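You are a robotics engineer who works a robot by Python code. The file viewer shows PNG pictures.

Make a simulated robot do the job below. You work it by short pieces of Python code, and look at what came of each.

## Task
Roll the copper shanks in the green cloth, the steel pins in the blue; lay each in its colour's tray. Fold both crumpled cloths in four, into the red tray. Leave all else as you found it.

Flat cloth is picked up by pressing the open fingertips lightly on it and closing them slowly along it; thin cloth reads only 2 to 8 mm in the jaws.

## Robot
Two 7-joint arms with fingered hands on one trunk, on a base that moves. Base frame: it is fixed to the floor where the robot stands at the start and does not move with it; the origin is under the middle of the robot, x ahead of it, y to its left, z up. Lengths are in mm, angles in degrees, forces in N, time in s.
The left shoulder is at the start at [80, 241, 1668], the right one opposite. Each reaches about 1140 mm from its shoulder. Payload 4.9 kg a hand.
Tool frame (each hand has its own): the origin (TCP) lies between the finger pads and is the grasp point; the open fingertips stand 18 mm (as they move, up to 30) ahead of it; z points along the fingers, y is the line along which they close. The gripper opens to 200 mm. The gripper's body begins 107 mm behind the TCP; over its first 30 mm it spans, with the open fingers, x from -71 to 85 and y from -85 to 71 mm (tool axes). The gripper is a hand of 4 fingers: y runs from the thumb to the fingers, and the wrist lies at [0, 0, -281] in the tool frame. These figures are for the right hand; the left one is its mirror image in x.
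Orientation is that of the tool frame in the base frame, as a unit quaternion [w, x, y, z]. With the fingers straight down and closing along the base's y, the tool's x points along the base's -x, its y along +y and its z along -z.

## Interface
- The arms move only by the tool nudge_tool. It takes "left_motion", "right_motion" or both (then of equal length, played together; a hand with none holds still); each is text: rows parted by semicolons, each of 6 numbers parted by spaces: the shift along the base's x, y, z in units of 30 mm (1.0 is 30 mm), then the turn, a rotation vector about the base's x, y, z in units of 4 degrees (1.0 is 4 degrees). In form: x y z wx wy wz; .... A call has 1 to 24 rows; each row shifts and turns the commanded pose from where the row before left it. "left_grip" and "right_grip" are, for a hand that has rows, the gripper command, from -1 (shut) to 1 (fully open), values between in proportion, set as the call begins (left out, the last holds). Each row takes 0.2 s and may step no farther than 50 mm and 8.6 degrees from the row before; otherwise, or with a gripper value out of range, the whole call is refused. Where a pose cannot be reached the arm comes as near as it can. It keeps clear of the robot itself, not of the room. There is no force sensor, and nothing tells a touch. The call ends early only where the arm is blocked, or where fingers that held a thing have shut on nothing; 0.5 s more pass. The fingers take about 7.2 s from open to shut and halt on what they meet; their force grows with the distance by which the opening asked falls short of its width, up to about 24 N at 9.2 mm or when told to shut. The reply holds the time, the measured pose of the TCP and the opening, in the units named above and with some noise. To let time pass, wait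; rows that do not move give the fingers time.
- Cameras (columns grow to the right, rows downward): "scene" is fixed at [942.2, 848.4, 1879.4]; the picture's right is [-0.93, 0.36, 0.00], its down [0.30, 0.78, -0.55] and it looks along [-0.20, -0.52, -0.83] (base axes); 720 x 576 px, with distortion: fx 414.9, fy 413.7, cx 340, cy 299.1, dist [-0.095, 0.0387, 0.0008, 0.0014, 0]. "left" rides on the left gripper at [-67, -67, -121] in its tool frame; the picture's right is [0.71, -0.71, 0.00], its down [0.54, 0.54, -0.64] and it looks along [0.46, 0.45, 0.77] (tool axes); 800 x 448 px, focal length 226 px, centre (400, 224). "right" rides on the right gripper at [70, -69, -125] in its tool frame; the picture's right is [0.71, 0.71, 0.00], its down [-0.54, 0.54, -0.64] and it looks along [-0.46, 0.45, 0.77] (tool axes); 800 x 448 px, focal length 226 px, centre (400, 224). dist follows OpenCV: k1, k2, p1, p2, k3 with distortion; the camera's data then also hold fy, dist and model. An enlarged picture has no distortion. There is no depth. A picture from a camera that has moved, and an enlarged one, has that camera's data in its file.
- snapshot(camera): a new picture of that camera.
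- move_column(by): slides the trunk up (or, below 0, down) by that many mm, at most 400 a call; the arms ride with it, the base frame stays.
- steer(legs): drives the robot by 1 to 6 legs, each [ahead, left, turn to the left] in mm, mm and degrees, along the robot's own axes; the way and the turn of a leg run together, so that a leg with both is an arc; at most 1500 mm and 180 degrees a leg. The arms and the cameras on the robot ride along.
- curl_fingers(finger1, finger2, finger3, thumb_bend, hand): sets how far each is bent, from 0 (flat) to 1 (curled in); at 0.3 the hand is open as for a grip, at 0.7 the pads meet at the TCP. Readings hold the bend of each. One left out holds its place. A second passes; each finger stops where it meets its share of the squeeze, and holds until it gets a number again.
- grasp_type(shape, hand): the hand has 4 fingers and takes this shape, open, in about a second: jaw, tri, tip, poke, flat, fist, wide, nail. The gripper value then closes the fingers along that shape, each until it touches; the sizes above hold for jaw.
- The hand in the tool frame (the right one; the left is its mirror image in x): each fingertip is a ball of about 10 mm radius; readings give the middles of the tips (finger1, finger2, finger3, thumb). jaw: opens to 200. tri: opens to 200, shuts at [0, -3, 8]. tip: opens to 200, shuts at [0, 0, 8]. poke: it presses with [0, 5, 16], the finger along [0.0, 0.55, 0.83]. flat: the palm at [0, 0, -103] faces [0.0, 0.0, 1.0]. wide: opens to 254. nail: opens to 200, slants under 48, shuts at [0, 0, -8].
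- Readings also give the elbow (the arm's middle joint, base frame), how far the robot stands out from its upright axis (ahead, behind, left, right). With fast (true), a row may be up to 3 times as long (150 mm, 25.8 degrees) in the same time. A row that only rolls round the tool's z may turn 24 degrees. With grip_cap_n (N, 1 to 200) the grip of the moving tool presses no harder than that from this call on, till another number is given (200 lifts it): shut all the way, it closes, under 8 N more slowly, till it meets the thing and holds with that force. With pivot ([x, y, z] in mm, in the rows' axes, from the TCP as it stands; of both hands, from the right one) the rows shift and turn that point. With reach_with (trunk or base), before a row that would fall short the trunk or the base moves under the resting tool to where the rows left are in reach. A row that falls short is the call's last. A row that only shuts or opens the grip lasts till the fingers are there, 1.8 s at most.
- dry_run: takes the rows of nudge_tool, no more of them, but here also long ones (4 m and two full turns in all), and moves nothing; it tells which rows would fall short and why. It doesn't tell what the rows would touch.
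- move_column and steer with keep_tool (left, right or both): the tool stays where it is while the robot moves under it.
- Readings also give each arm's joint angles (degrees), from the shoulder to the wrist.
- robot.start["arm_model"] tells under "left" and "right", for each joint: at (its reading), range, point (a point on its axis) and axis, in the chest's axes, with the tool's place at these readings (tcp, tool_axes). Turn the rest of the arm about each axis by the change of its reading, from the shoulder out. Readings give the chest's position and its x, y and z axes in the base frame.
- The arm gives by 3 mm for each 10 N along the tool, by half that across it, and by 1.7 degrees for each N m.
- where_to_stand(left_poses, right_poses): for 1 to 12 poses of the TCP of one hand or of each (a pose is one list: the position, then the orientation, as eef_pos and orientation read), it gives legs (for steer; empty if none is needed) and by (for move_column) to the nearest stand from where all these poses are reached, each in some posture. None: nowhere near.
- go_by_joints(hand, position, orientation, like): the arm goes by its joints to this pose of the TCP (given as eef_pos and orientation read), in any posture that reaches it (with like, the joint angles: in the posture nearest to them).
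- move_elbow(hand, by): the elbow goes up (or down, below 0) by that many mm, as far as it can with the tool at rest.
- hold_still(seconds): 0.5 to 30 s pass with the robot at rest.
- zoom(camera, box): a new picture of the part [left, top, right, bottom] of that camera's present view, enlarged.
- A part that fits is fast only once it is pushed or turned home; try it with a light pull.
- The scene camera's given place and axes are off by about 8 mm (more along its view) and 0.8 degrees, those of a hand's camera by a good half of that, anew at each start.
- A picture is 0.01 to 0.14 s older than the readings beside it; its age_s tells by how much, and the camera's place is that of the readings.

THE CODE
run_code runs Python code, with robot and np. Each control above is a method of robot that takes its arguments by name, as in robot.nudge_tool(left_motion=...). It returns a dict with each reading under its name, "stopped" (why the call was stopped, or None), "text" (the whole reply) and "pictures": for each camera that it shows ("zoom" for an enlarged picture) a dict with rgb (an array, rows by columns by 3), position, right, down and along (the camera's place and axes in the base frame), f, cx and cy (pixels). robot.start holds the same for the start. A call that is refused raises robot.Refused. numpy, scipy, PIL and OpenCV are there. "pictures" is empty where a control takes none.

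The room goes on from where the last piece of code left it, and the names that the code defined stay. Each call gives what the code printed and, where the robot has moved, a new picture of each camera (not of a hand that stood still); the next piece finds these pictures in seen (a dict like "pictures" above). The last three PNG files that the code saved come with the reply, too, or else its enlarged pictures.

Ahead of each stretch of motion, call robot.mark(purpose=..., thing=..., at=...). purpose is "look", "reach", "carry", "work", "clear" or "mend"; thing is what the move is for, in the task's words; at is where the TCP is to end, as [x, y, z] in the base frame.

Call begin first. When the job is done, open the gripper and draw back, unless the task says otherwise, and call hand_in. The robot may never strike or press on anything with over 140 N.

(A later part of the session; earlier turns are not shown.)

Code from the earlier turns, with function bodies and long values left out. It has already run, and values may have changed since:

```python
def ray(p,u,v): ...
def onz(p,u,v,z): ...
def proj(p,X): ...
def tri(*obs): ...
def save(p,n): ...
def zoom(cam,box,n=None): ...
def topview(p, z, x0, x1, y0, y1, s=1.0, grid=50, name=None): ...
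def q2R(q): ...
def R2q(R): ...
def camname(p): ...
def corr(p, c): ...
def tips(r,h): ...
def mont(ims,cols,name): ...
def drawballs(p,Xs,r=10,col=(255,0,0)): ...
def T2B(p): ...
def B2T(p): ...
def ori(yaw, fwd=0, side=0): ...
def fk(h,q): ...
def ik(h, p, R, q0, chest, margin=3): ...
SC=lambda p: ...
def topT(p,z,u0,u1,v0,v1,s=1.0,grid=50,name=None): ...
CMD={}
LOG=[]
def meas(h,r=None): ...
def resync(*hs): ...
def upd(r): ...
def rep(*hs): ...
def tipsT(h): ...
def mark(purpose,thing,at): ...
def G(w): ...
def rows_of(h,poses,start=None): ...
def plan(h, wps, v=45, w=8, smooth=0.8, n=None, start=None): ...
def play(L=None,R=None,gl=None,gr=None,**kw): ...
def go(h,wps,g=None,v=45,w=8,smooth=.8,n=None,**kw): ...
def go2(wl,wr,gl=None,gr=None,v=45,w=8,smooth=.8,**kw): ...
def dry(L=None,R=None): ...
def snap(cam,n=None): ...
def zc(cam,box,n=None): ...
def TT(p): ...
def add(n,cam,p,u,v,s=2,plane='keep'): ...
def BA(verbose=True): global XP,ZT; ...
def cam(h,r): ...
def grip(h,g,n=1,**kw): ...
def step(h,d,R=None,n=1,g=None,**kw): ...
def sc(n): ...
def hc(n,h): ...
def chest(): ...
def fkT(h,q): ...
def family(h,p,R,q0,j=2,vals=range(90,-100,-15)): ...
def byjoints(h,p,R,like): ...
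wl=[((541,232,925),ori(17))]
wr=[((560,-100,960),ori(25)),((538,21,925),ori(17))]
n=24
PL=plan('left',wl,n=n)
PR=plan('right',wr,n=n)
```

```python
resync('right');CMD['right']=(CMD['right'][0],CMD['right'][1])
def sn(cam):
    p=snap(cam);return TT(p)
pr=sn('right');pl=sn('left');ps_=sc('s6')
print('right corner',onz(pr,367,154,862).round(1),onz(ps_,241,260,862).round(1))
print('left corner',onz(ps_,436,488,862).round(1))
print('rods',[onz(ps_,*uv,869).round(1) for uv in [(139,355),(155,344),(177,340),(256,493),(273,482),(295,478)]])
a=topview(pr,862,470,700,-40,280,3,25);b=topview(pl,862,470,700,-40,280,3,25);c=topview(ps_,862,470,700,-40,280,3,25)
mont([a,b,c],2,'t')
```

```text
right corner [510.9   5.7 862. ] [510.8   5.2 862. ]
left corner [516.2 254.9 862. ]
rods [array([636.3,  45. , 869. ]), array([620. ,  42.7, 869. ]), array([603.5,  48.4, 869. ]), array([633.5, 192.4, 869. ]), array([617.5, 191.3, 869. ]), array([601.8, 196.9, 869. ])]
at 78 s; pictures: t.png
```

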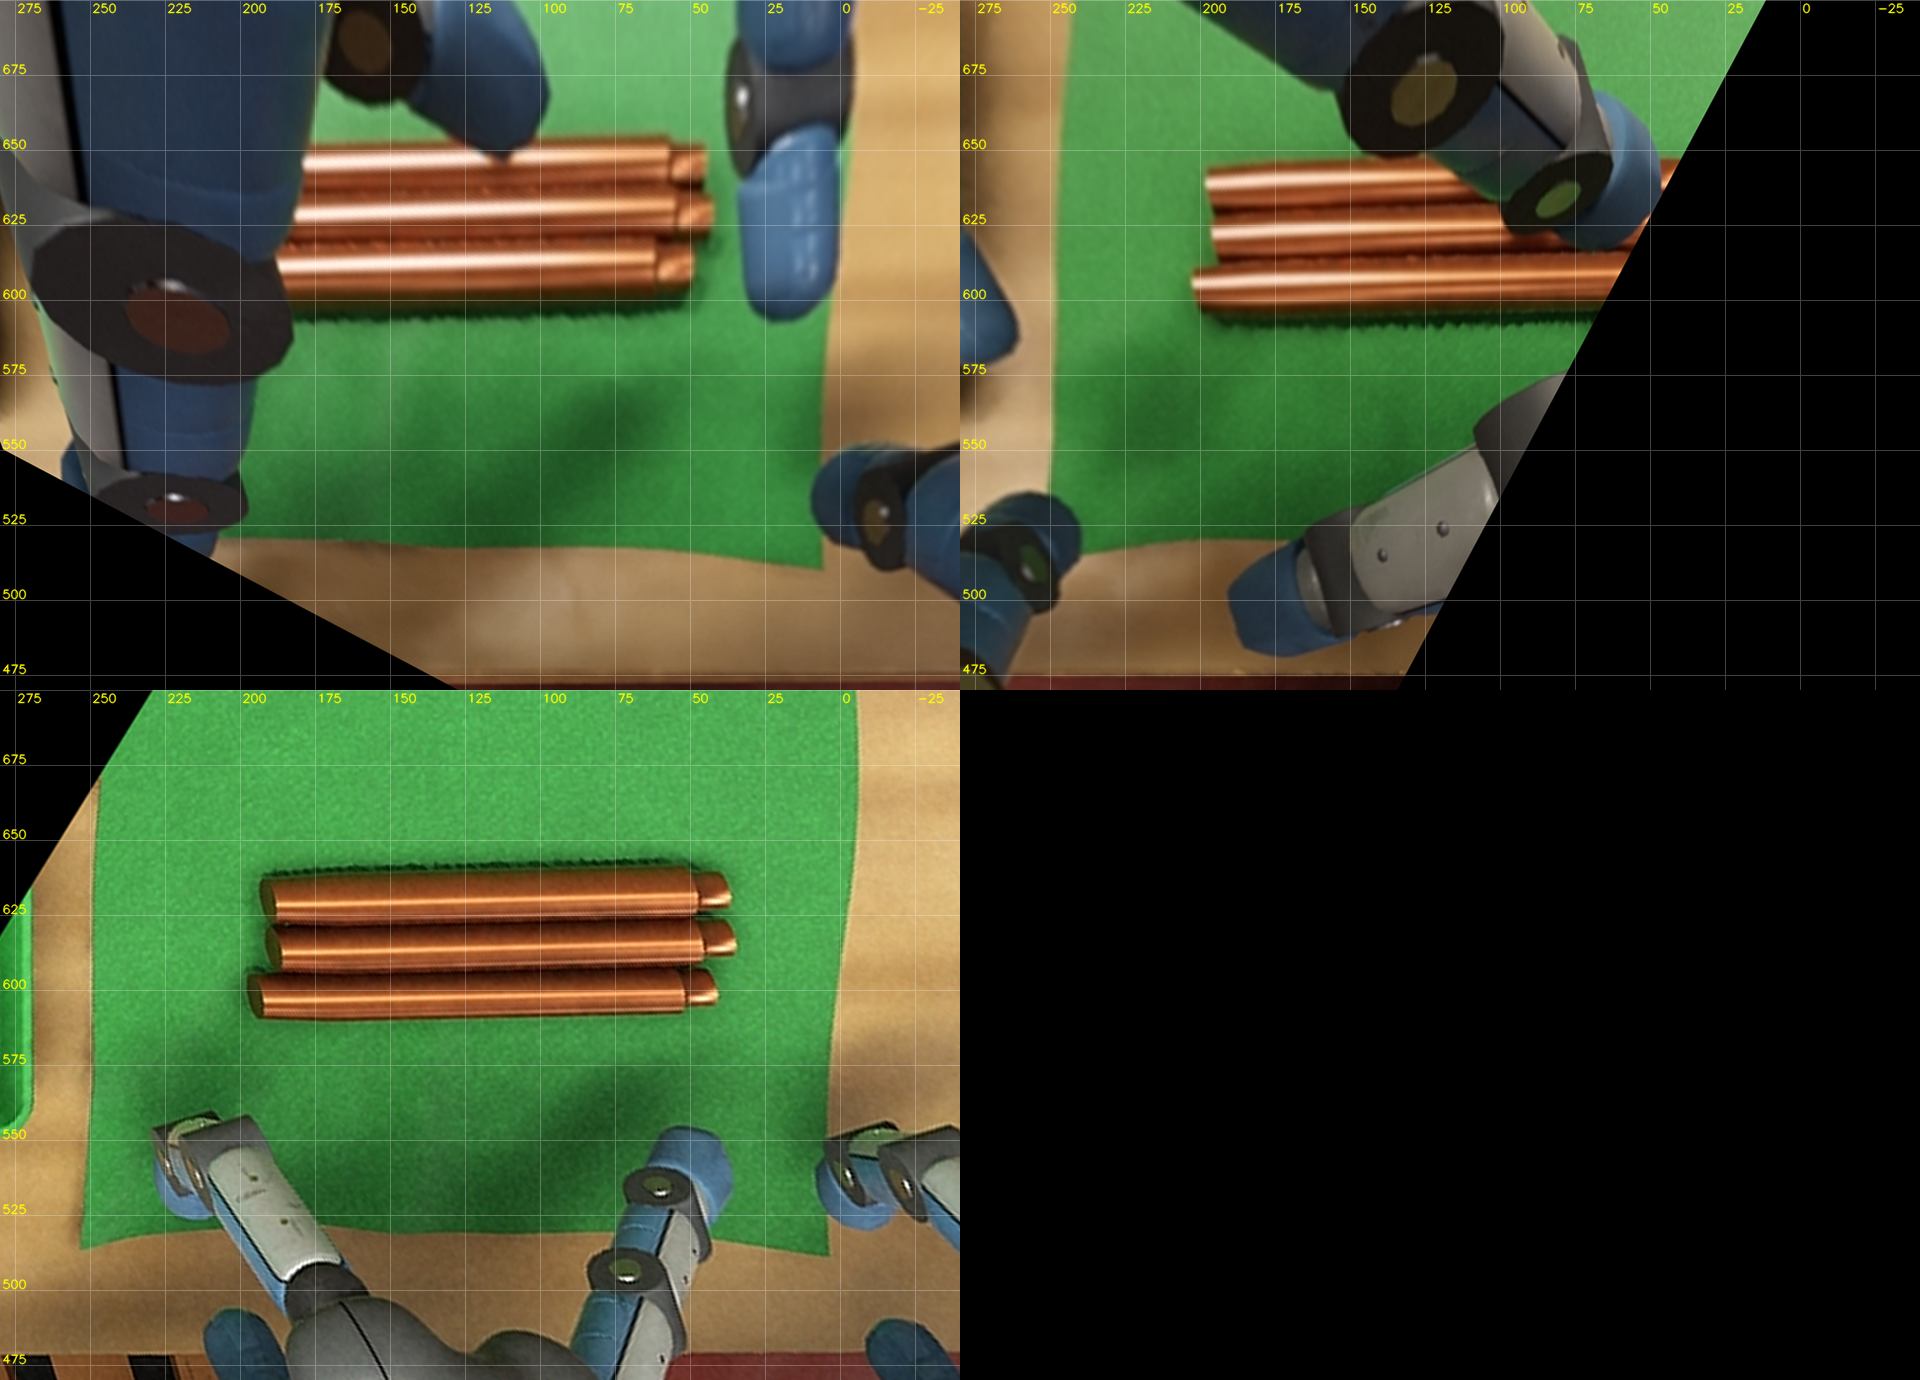

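```python
mark('work','green cloth near edge',(560,234,878))
go2([((546,229.5,890),ori(17)),((546,229.5,878.3),ori(17),8)],[((541,24,890),ori(17)),((541,24,878.3),ori(17),8)],v=20,smooth=.6);rep()
def pinch(hs,dirs,dist,n,dz=0,extra=1,**kw):
    A={}
    for h,d in zip(hs,dirs):
        p,R=CMD[h];d=np.array([d[0],d[1],0.]);d=d/max(np.linalg.norm(d),1e-9)
        A[h]=[(p+d*dist*min(1,(k+1)/n)+np.array([0,0,dz*min(1,(k+1)/n)]),R) for k in range(n+extra)]
    return play(A.get('left'),A.get('right'),-1 if 'left' in A else None,-1 if 'right' in A else None,**kw)
d=(np.cos(np.radians(17)),np.sin(np.radians(17)))
pinch(['left','right'],[d,d],14,6);rep()
zoom('left',[310,150,490,251],'l8');zoom('right',[310,150,490,251],'r8');zoom('scene',[330,220,480,340],'s6')
```

```text
left p [545.1 229.7 879.2] err [-0.9  0.2  0.9] rot err [-0.2  0.1  0. ] w 34.0 tip q [84, 33, -116, 117, 30, -100, 58]
   tips [[-145.1, -0.2, -11.4], [-0.1, 26.0, 8.4], [146.5, -0.3, -12.9], [0.7, -26.2, 8.0]] bend [0.0, 0.64, 0.0, 0.63]
right p [540.7  23.7 879.9] err [-0.3 -0.3  1.6] rot err [-0.1 -0.1 -0.1] w 32.9 tip q [42, 36, -104, 109, 35, -97, 54]
   tips [[142.5, -0.6, -10.1], [-0.7, 26.5, 7.3], [-143.0, 0.1, -11.0], [0.5, -26.3, 7.3]] bend [0.0, 0.64, 0.0, 0.63]
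left p [558.1 233.5 881.7] err [-1.2 -0.1  3.4] rot err [-0.2 -0.  -0. ] w 0.0 tip q [82, 33, -113, 116, 30, -100, 57]
   tips [[-143.0, 0.4, -11.6], [0.0, 6.6, 9.4], [142.5, 0.5, -11.2], [-0.3, -11.3, 9.3]] bend [0.0, 0.69, 0.0, 0.7]
right p [553.9  28.2 881.3] err [-0.5  0.1  3. ] rot err [-0.1 -0.1 -0. ] w 0.0 tip q [40, 37, -102, 107, 36, -97, 53]
   tips [[140.1, -0.1, -6.8], [-0.4, 9.7, 8.4], [-139.5, -0.4, -7.9], [-0.7, -9.3, 10.1]] bend [0.0, 0.7, 0.0, 0.7]
at 83 s; pictures: scene, right, left, l8.png, r8.png, s6.png
```

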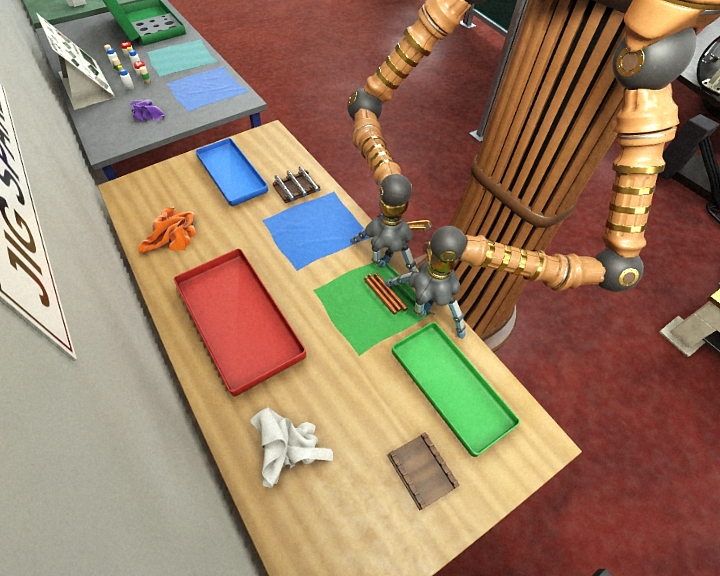

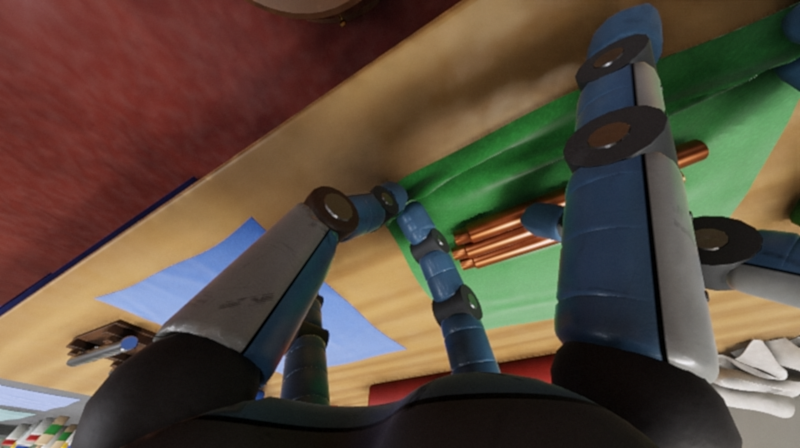

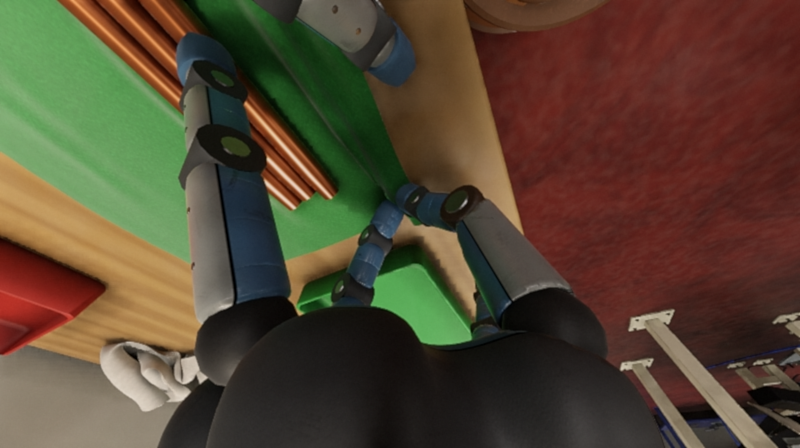

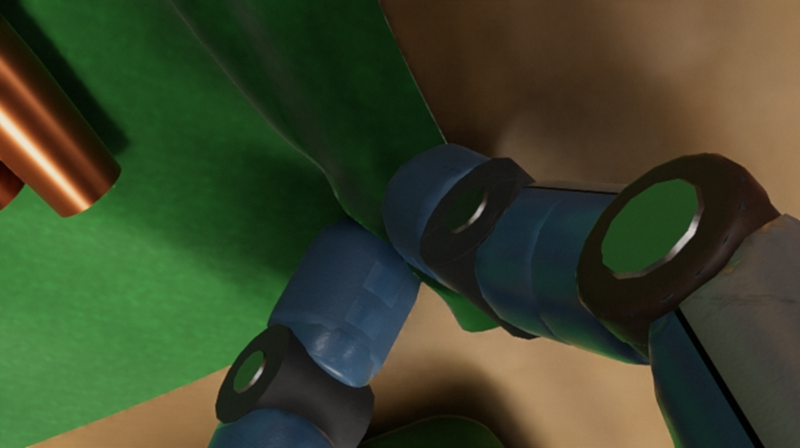

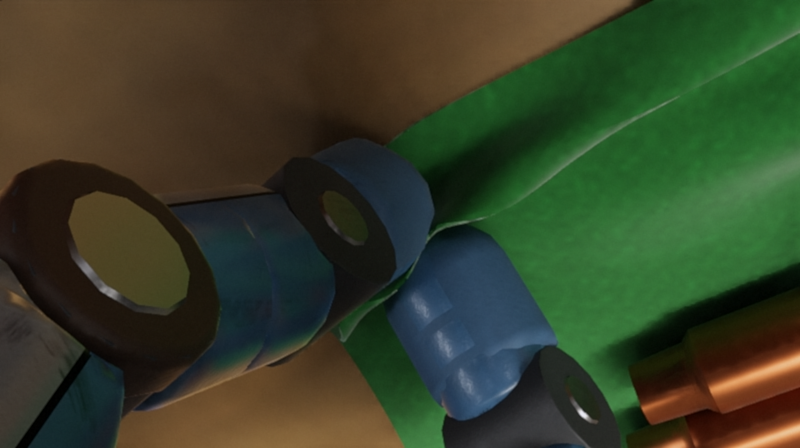

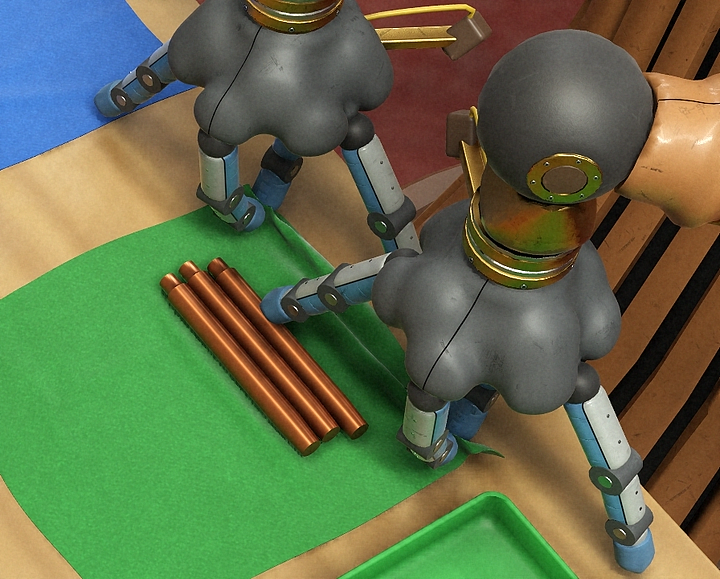

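```python
mark('work','green cloth near edge',(664,233,887))
def arc(v,du=0): return [((563+du,v,897),None),((577+du,v,911),None),((598+du,v,917),None),((622+du,v,911),None),((645+du,v,899),None),((664+du,v,887),None,10)]
go2(arc(233.5),arc(27.5,0),v=14,smooth=.6);rep()
zoom('scene',[310,220,470,348],'s6')
```

```text
left p [663.4 233.7 887. ] err [-0.6  0.2  0. ] rot err [-0.2  0.1  0. ] w 0.0 tip q [61, 33, -91, 102, 34, -100, 53]
   tips [[-130.2, 0.4, 0.0], [-0.7, 8.9, 10.8], [115.1, -0.3, 6.4], [-0.2, -9.6, 8.9]] bend [0.16, 0.69, 0.26, 0.7]
right p [663.7  27.4 887.7] err [-0.3 -0.1  0.7] rot err [-0.1  0.1 -0.1] w 0.0 tip q [29, 42, -88, 93, 42, -94, 45]
   tips [[127.1, 0.6, 1.0], [-0.4, 9.7, 8.4], [-129.0, -0.2, -0.3], [-0.4, -8.9, 9.4]] bend [0.17, 0.7, 0.16, 0.7]
at 86 s; pictures: scene, right, left, s6.png
```

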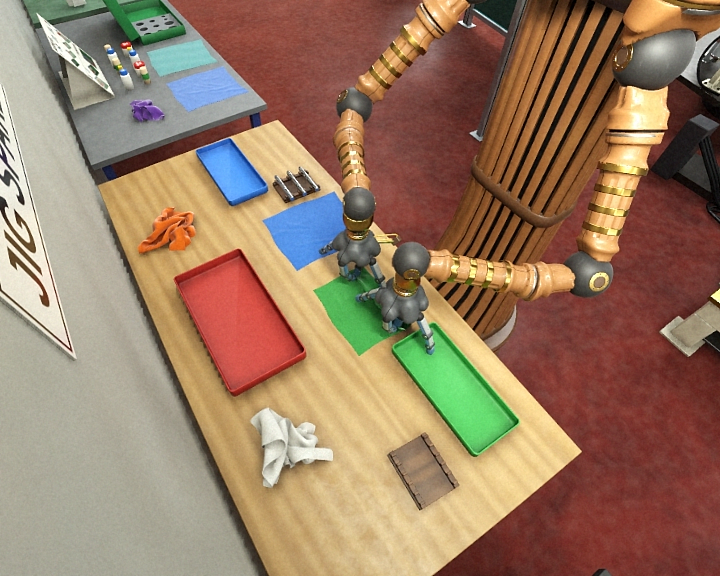

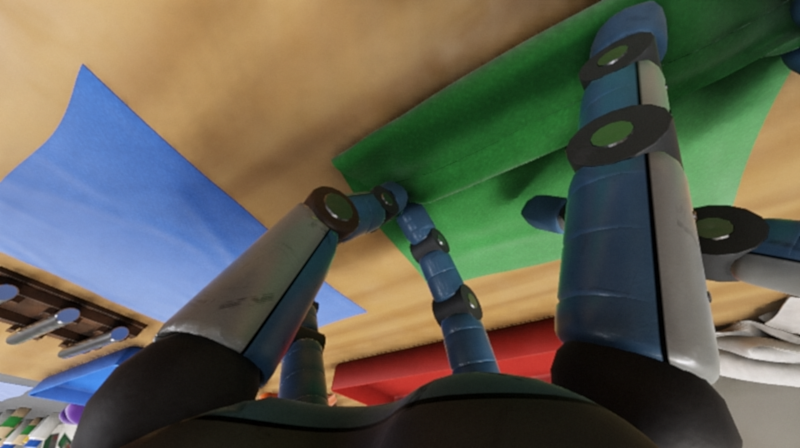

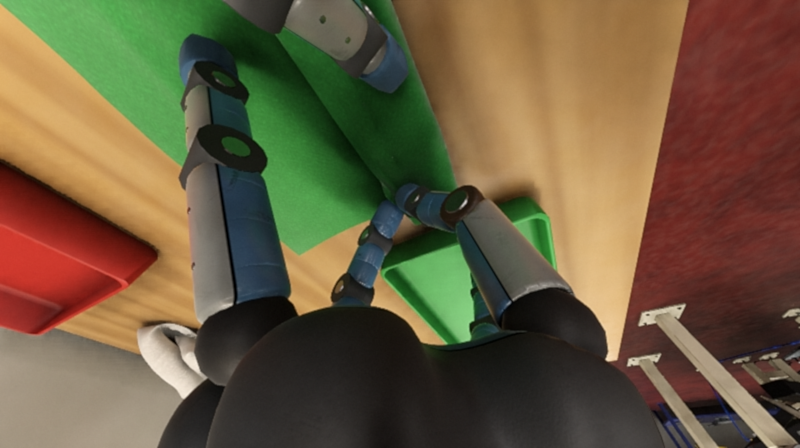

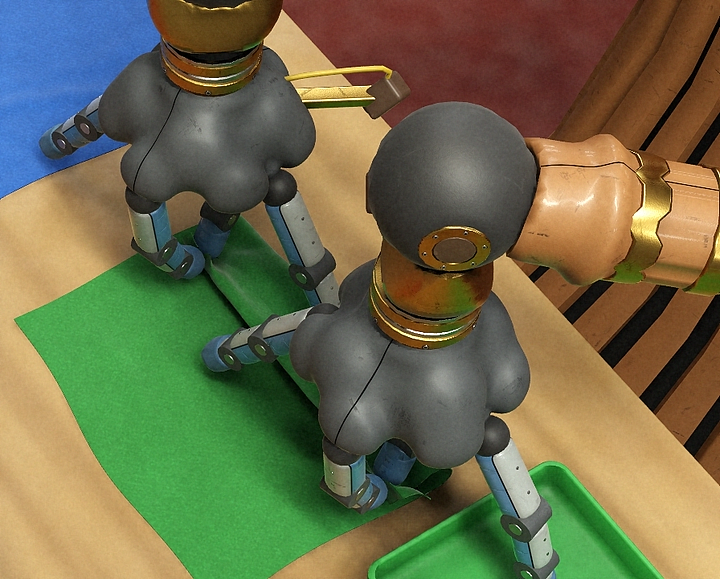

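```python
zoom('right',[290,60,610,240],'r8');zoom('left',[270,90,500,270],'l8')
pr=sn('right');pl=sn('left');ps_=sc('s6')
a=topview(pr,874,560,760,-40,280,2.5,25);b=topview(pl,874,560,760,-40,280,2.5,25);c=topview(ps_,874,560,760,-40,280,2.5,25)
mont([a,b,c],2,'t')
print(tipsT('left').round(),tipsT('right').round())
```

```text
[[702. 109. 887.]
 [672. 236. 876.]
 [629. 344. 880.]
 [654. 231. 878.]] [[627. 149. 887.]
 [673.  30. 879.]
 [701. -96. 888.]
 [655.  24. 878.]]
at 91 s; pictures: r8.png, l8.png, t.png
```

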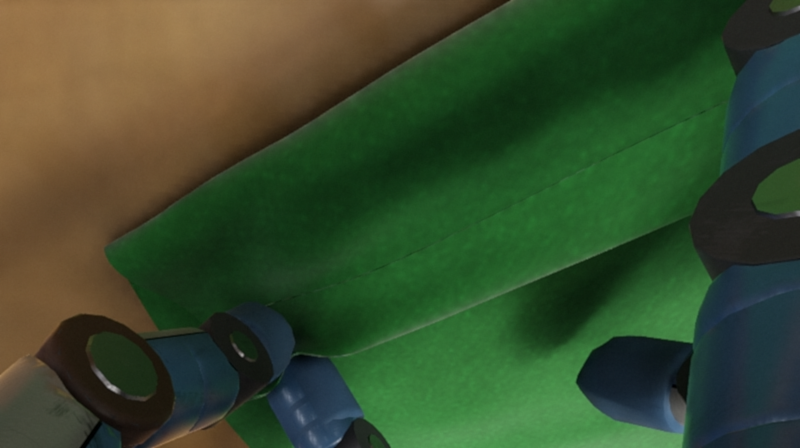

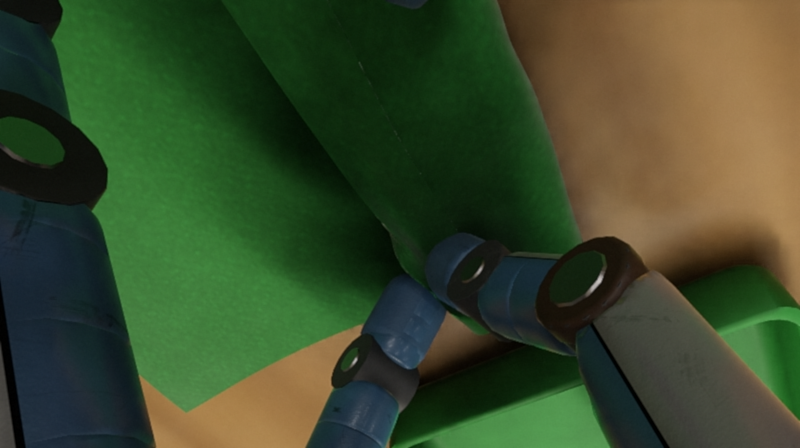

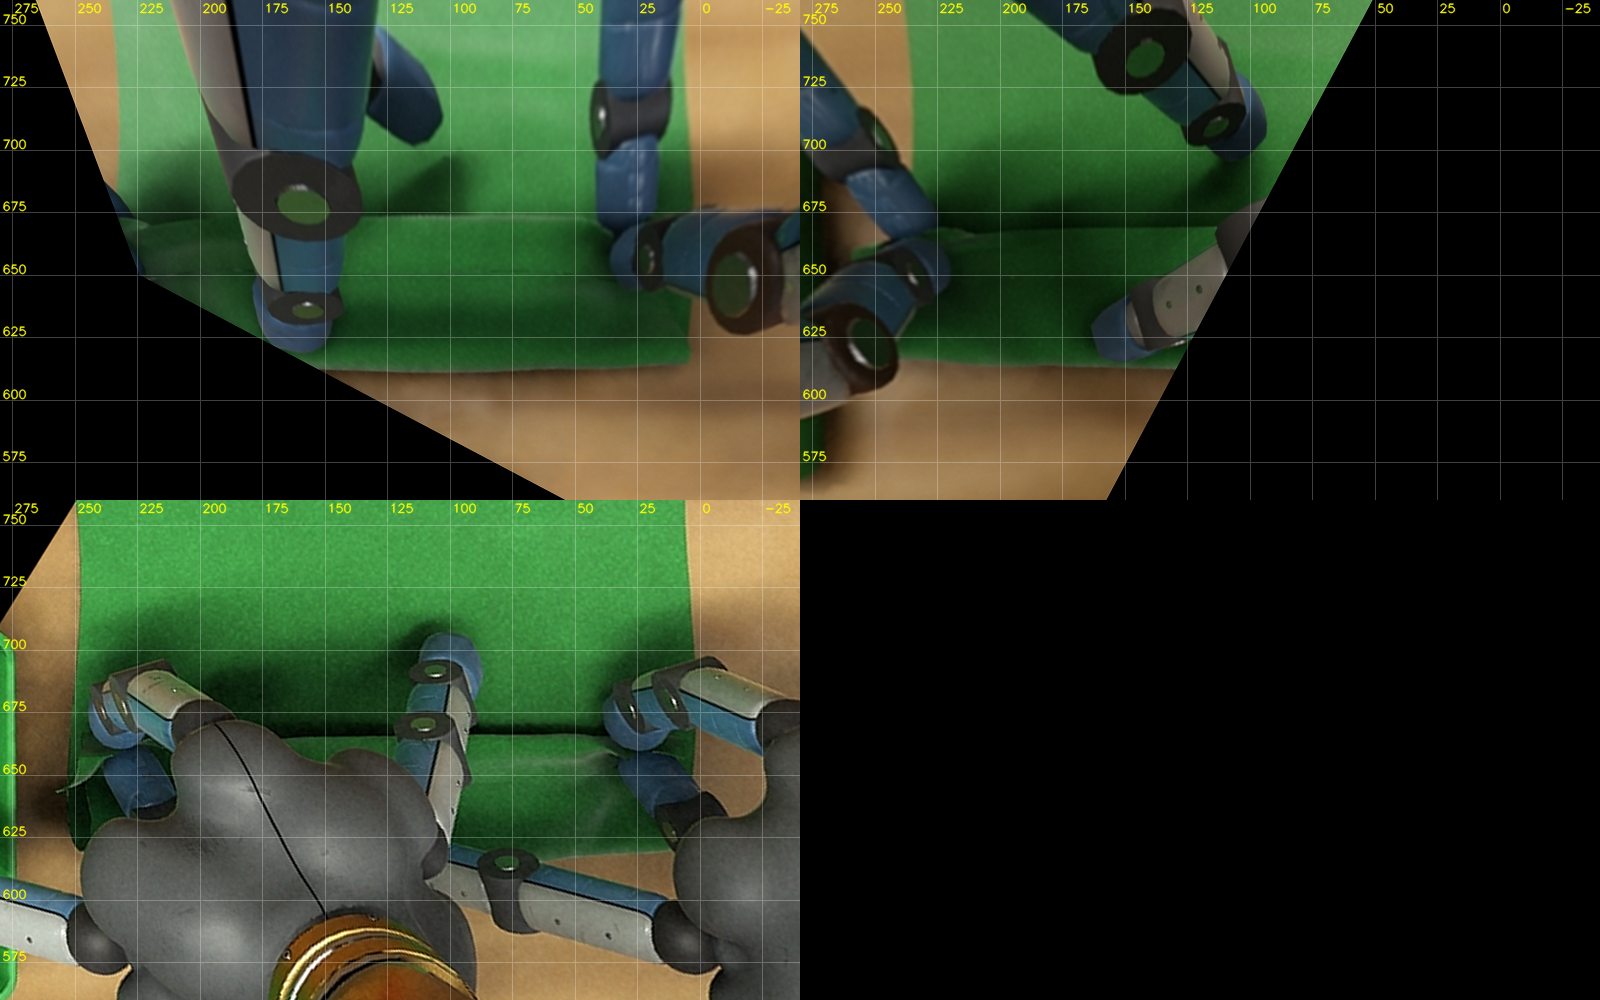

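```python
r=robot.snapshot(camera='scene');print(r['text']);upd(r)
for l in LOG[-5:]: print(l.get('clock'),l.get('left_bend'),l.get('right_bend'))
```

```text
taken
78.4 [0.0, 0.64, 0.0, 0.63] [0.0, 0.64, 0.0, 0.63]
79.9 [0.0, 0.64, 0.0, 0.63] [0.0, 0.64, 0.0, 0.63]
81.8 [0.0, 0.69, 0.0, 0.7] [0.0, 0.7, 0.0, 0.7]
85.8 [0.16, 0.69, 0.26, 0.7] [0.17, 0.7, 0.16, 0.7]
None None None
at 95 s; pictures: none, as the robot has not moved
```

```python
mark('clear','green cloth near edge',(690,230,935))
def unpinch(hs,dirs,w,n=4,dz=3,frac=0.5):
    A={}
    for h,d in zip(hs,dirs):
        p,R=CMD[h];d=np.array([d[0],d[1],0.]);d=d/max(np.linalg.norm(d),1e-9)
        A[h]=[(p+(d*w*frac+np.array([0,0,dz]))*(k+1)/n,R) for k in range(n)]
    return play(A.get('left'),A.get('right'),G(w) if 'left' in A else None,G(w) if 'right' in A else None)
unpinch(['left','right'],[d,d],18,n=3,dz=2);rep()
go2([((678,236,910),None,14),((695,233,940),ori(14))],[((678,30,910),None,14),((695,26,940),ori(20))],gl=G(33),gr=G(33),v=25);rep()
zoom('scene',[310,220,470,348],'s6');zoom('right',[230,0,630,224],'r8');zoom('left',[270,0,560,230],'l8')
```

```text
left p [672.  236.  889.1] err [-0.6 -0.1  0.1] rot err [-0.2  0.1  0. ] w 17.2 tip q [60, 34, -89, 101, 34, -100, 52]
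   tips [[-141.9, 0.1, -9.4], [-0.1, 18.6, 7.3], [146.3, 0.2, -13.6], [0.2, -19.3, 8.4]] bend [0.0, 0.66, 0.0, 0.66]
right p [671.9  29.4 889.4] err [-0.7 -0.8  0.4] rot err [-0.2 -0.  -0. ] w 18.7 tip q [28, 43, -88, 92, 43, -93, 46]
   tips [[145.9, -0.7, -13.5], [0.0, 18.4, 7.5], [-146.3, 0.6, -13.4], [0.3, -17.8, 7.5]] bend [0.0, 0.66, 0.0, 0.66]
left p [694.6 233.4 940.2] err [-0.4  0.4  0.2] rot err [ 0.1 -0.1 -0.1] w 32.3 tip q [55, 38, -84, 103, 39, -104, 52]
   tips [[-146.3, 1.0, -14.3], [0.2, 25.9, 7.8], [146.3, 0.2, -13.6], [0.2, -26.1, 7.6]] bend [0.0, 0.63, 0.0, 0.63]
right p [694.1  25.5 940.9] err [-0.9 -0.5  0.9] rot err [-0.2  0.1 -0.1] w 32.8 tip q [26, 47, -84, 94, 46, -97, 43]
   tips [[145.9, -0.7, -13.5], [-0.1, 25.5, 8.1], [-146.3, 0.6, -13.4], [-0.4, -26.4, 8.0]] bend [0.0, 0.64, 0.0, 0.63]
at 98 s; pictures: scene, right, left, s6.png, r8.png, l8.png
```

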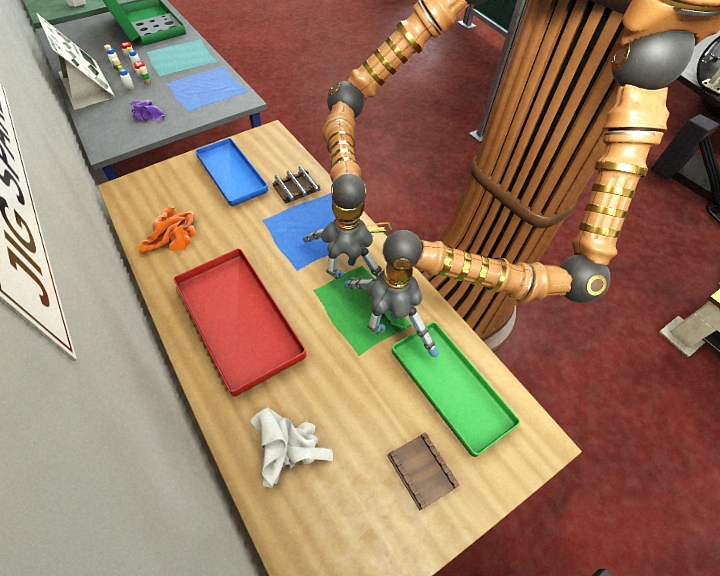

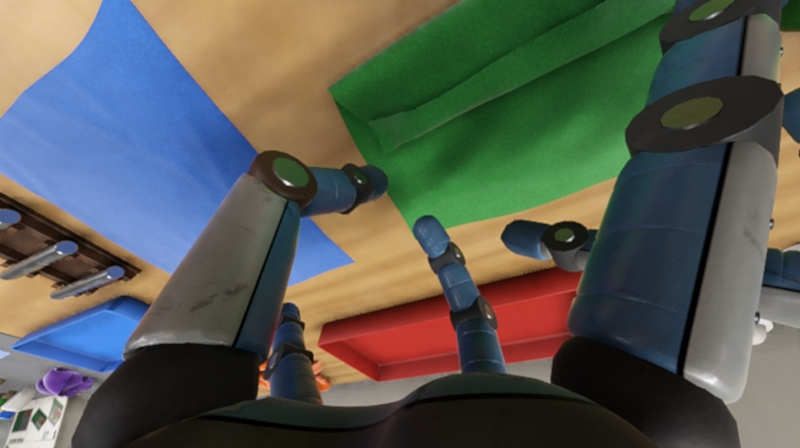

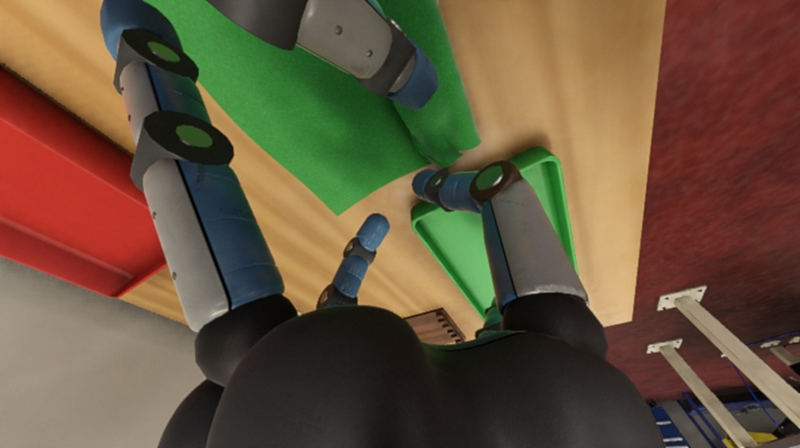

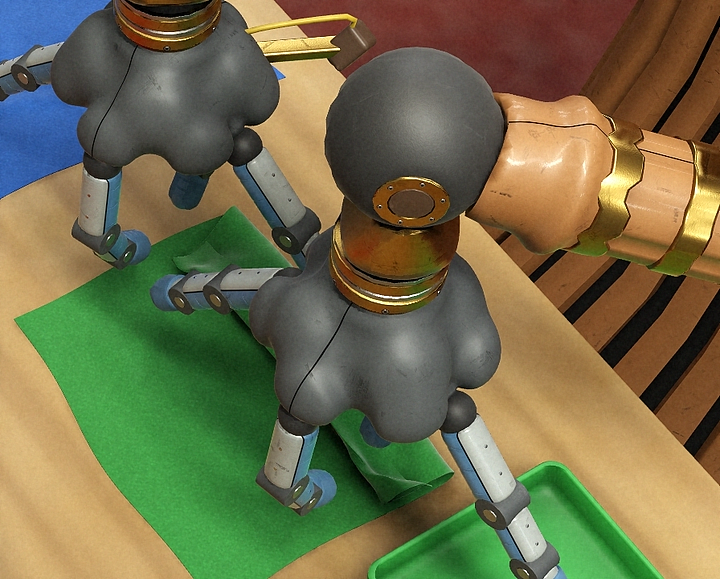

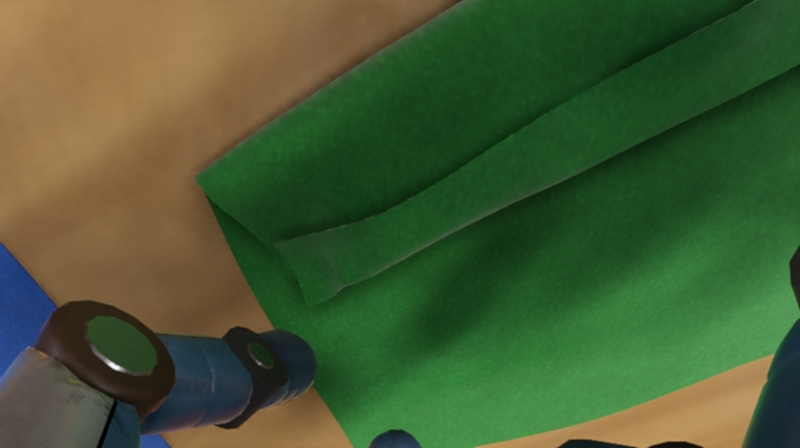

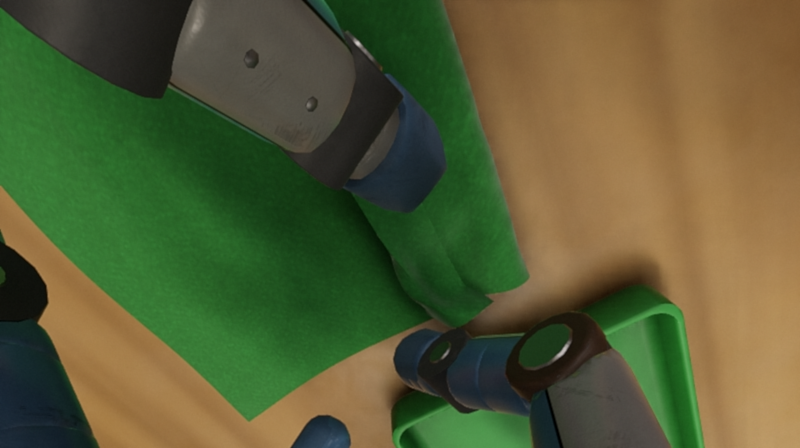

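```python
pr=hc('r8','right');pl=hc('l8','left');ps_=sc('s6')
print('apex right',tri((pr,310,309),(ps_,180,275)),'hem corner',tri((pr,276,243),(ps_,173,256)),'rear top',tri((pr,197,177),(ps_,232,207)))
print('apex left',tri((pl,458,326),(ps_,384,505)),'rear left',tri((pl,529,280),(ps_,453,474)))
zoom('scene',[385,300,425,340],'s7');zoom('right',[320,70,440,170],'r9')
a=topview(pr,872,580,760,-40,280,2.5,25);c=topview(ps_,872,580,760,-40,280,2.5,25)
mont([a,c],2,'t')
```

```text
apex right (array([678.2,  20.2, 861.5]), [4.8, 4.8]) hem corner (array([658.8,   2.2, 836.4]), [8.4, 8.4]) rear top (array([6.165e+02, 1.000e-01, 8.663e+02]), [1.9, 1.9])
apex left (array([661.1, 248.1, 871. ]), [8.2, 8.2]) rear left (array([617.2, 249.1, 868.9]), [1.0, 1.0])
at 98 s; pictures: s7.png, r9.png, t.png
```

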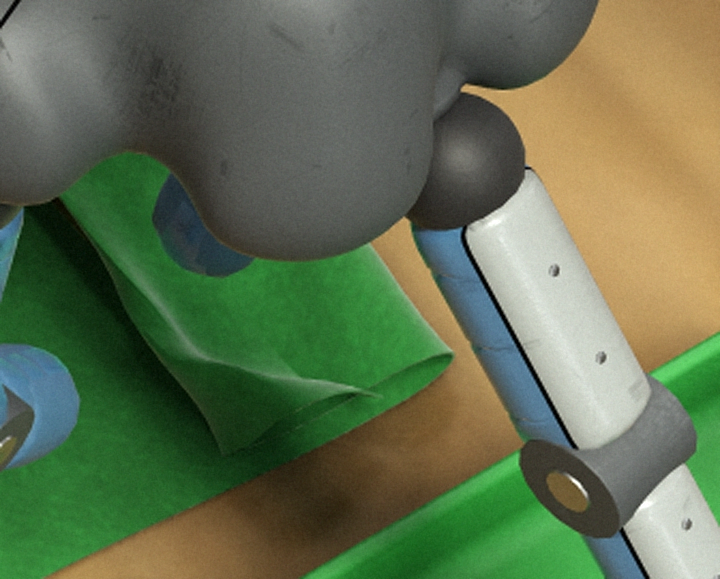

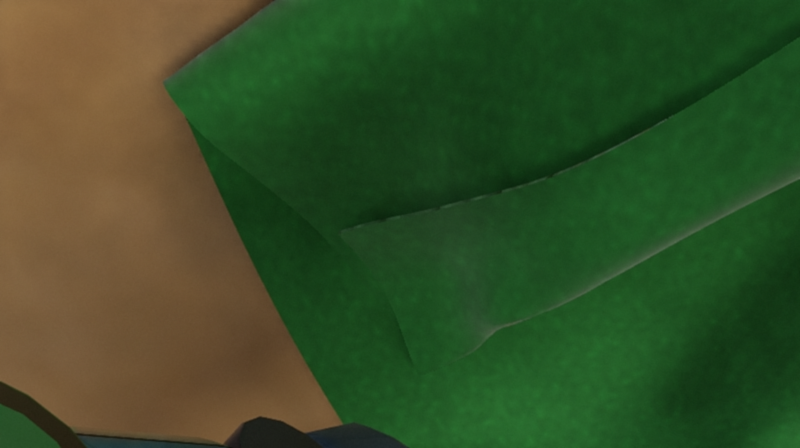

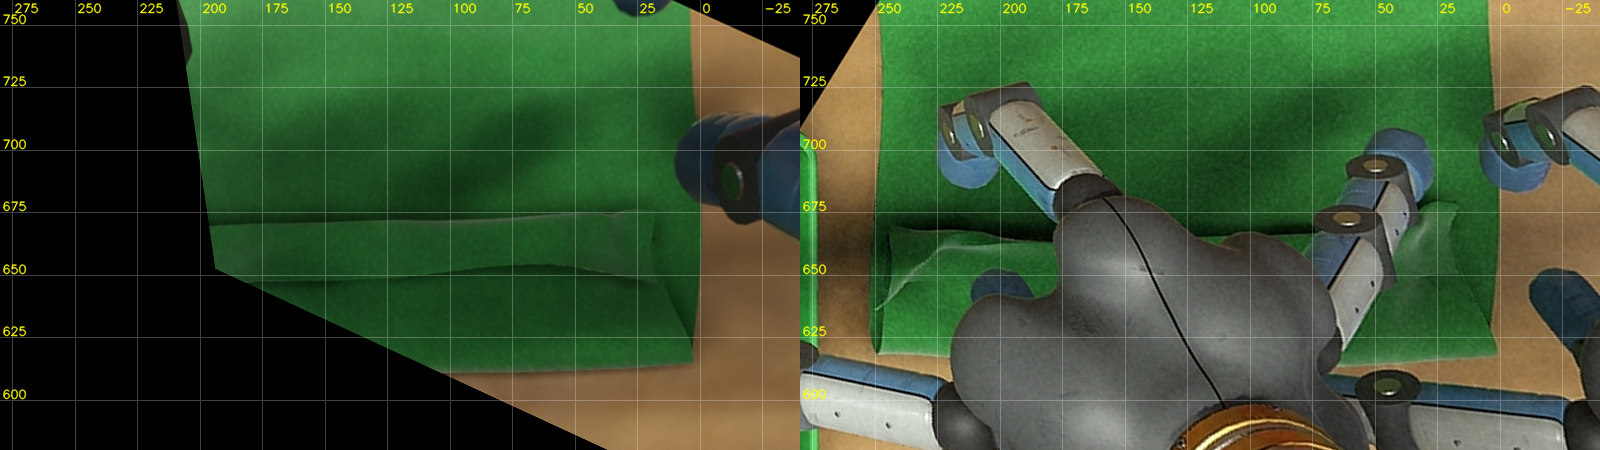

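```python
def dv(a): return np.array([np.cos(np.radians(a)),np.sin(np.radians(a)),0])
mark('reach','green cloth far edge',(765,234,879))
wl=[((765.3,234,905),ori(7)),((765.3,234,890),None,15),((765.3,234,879),None,8)]
wr=[((765.5,24,905),ori(24)),((765.5,24,890),None,15),((765.5,24,879),None,8)]
go2(wl,wr,v=30,smooth=.6);rep()
pr=sn('right');pl=sn('left')
a=topview(pr,862,680,830,-40,280,2.5,25);b=topview(pl,862,680,830,-40,280,2.5,25)
mont([a,b],2,'t');print(tipsT('left').round(),tipsT('right').round())
```

```text
left p [764.5 234.2 879.7] err [-0.8  0.2  0.7] rot err [-0.2  0.2  0.2] w 32.6 tip q [44, 42, -80, 84, 41, -92, 42]
   tips [[-146.3, 1.0, -14.3], [0.2, 25.9, 7.8], [146.3, 0.2, -13.6], [0.2, -26.1, 7.6]] bend [0.0, 0.64, 0.0, 0.63]
right p [764.4  23.7 880.1] err [-1.1 -0.3  1.1] rot err [-0.4 -0.1  0. ] w 33.0 tip q [19, 49, -82, 75, 48, -86, 31]
   tips [[145.9, -0.7, -13.5], [-0.1, 25.5, 8.1], [-146.3, 0.6, -13.4], [-0.4, -26.4, 8.0]] bend [0.0, 0.64, 0.0, 0.63]
[[784.  89. 894.]
 [790. 238. 872.]
 [746. 379. 893.]
 [739. 231. 872.]] [[ 704.  157.  893.]
 [ 788.   34.  872.]
 [ 825. -110.  895.]
 [ 740.   13.  872.]]
at 100 s; pictures: scene, right, left, t.png
```

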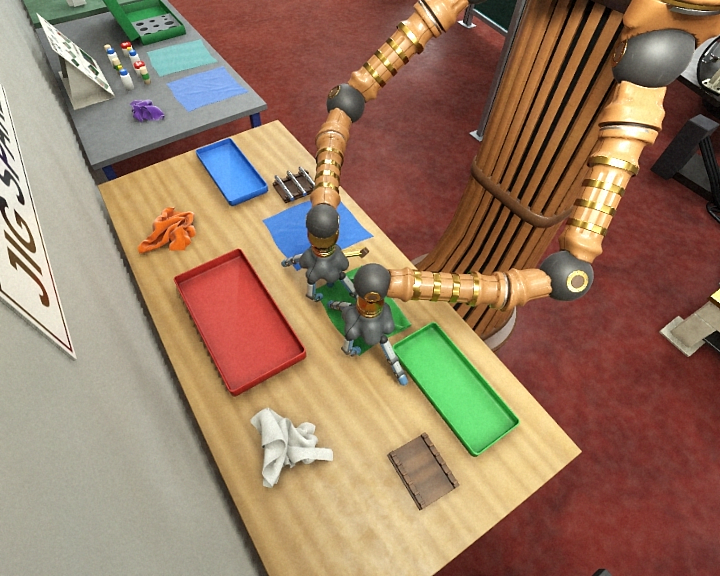

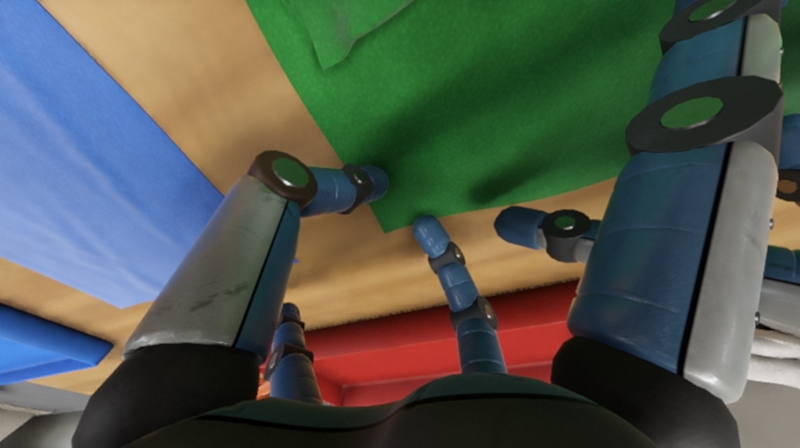

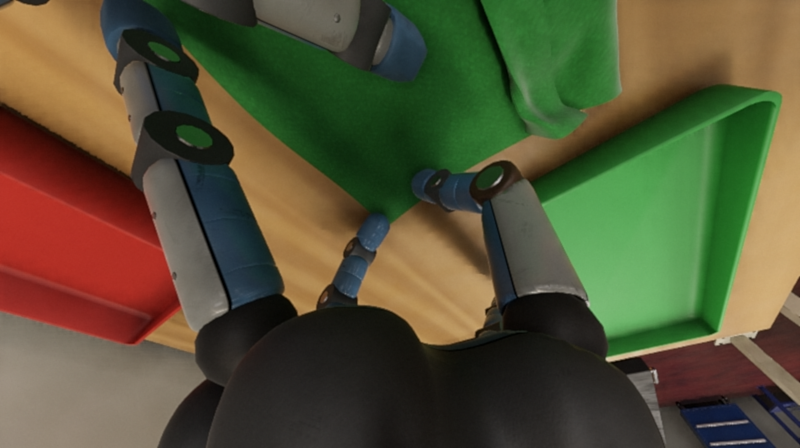

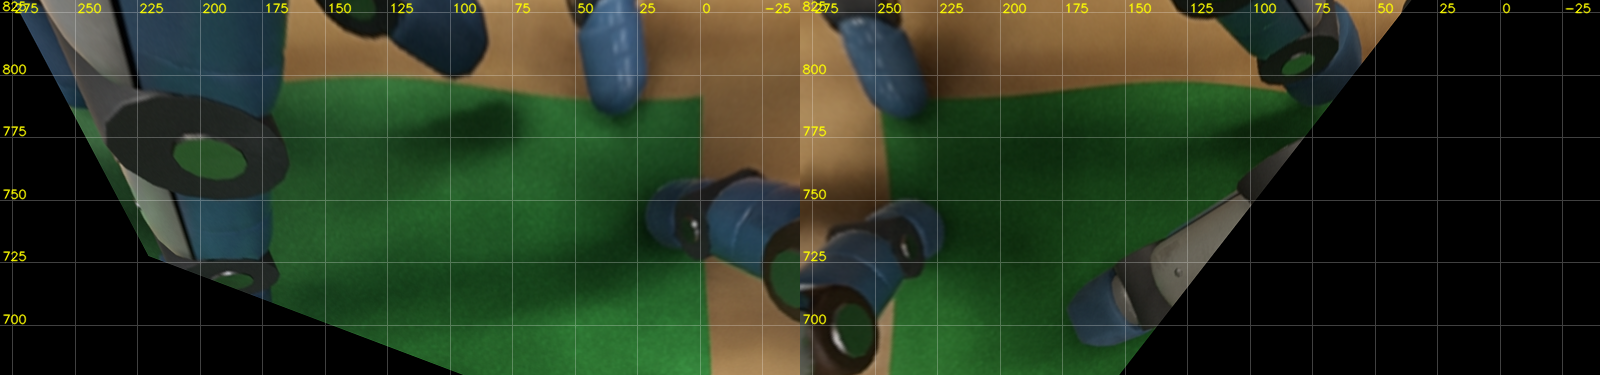

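```python
mark('work','green cloth far edge',(584,232,903))
pinch(['left','right'],[-dv(7),-dv(24)],14,6,dz=1);rep()
upd(robot.curl_fingers(hand='left',finger1=0,finger3=0));rep()
zoom('left',[310,150,490,251],'l8');zoom('right',[310,150,490,251],'r8')
```

```text
left p [750.5 232.4 882.8] err [-0.9  0.1  2.8] rot err [-0.1 -0.1  0.2] w 0.0 tip q [46, 41, -82, 87, 41, -93, 43]
   tips [[-143.0, -0.3, -11.0], [-1.4, 7.6, 11.3], [142.8, 0.3, -11.7], [0.8, -9.8, 12.2]] bend [0.0, 0.68, 0.0, 0.7]
right p [752.   17.6 883.6] err [-0.7 -0.7  3.6] rot err [-0.2 -0.4  0. ] w 0.0 tip q [22, 48, -84, 79, 48, -87, 32]
   tips [[142.3, -0.6, -10.6], [0.0, 9.1, 12.5], [-143.1, -0.4, -9.7], [0.4, -9.0, 11.3]] bend [0.0, 0.68, 0.0, 0.7]
left p [750.5 232.3 882.4] err [-0.9  0.   2.4] rot err [-0.2  0.2  0.2] w 126.9 fingers q [46, 41, -82, 87, 41, -93, 43]
   tips [[-140.1, -0.4, -9.6], [-0.9, 5.5, 11.4], [142.0, -0.3, -11.3], [-0.3, -10.1, 11.0]] bend [0.03, 0.67, 0.0, 0.7]
right p [752.5  17.5 883.3] err [-0.2 -0.8  3.3] rot err [-0.2 -0.3  0. ] w 0.0 tip q [22, 49, -84, 78, 48, -87, 32]
   tips [[116.2, 0.1, 6.5], [0.9, 6.7, 11.3], [-115.8, 0.1, 5.9], [0.5, -10.9, 12.0]] bend [0.26, 0.68, 0.26, 0.7]
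at 103 s; pictures: scene, right, left, l8.png, r8.png
```

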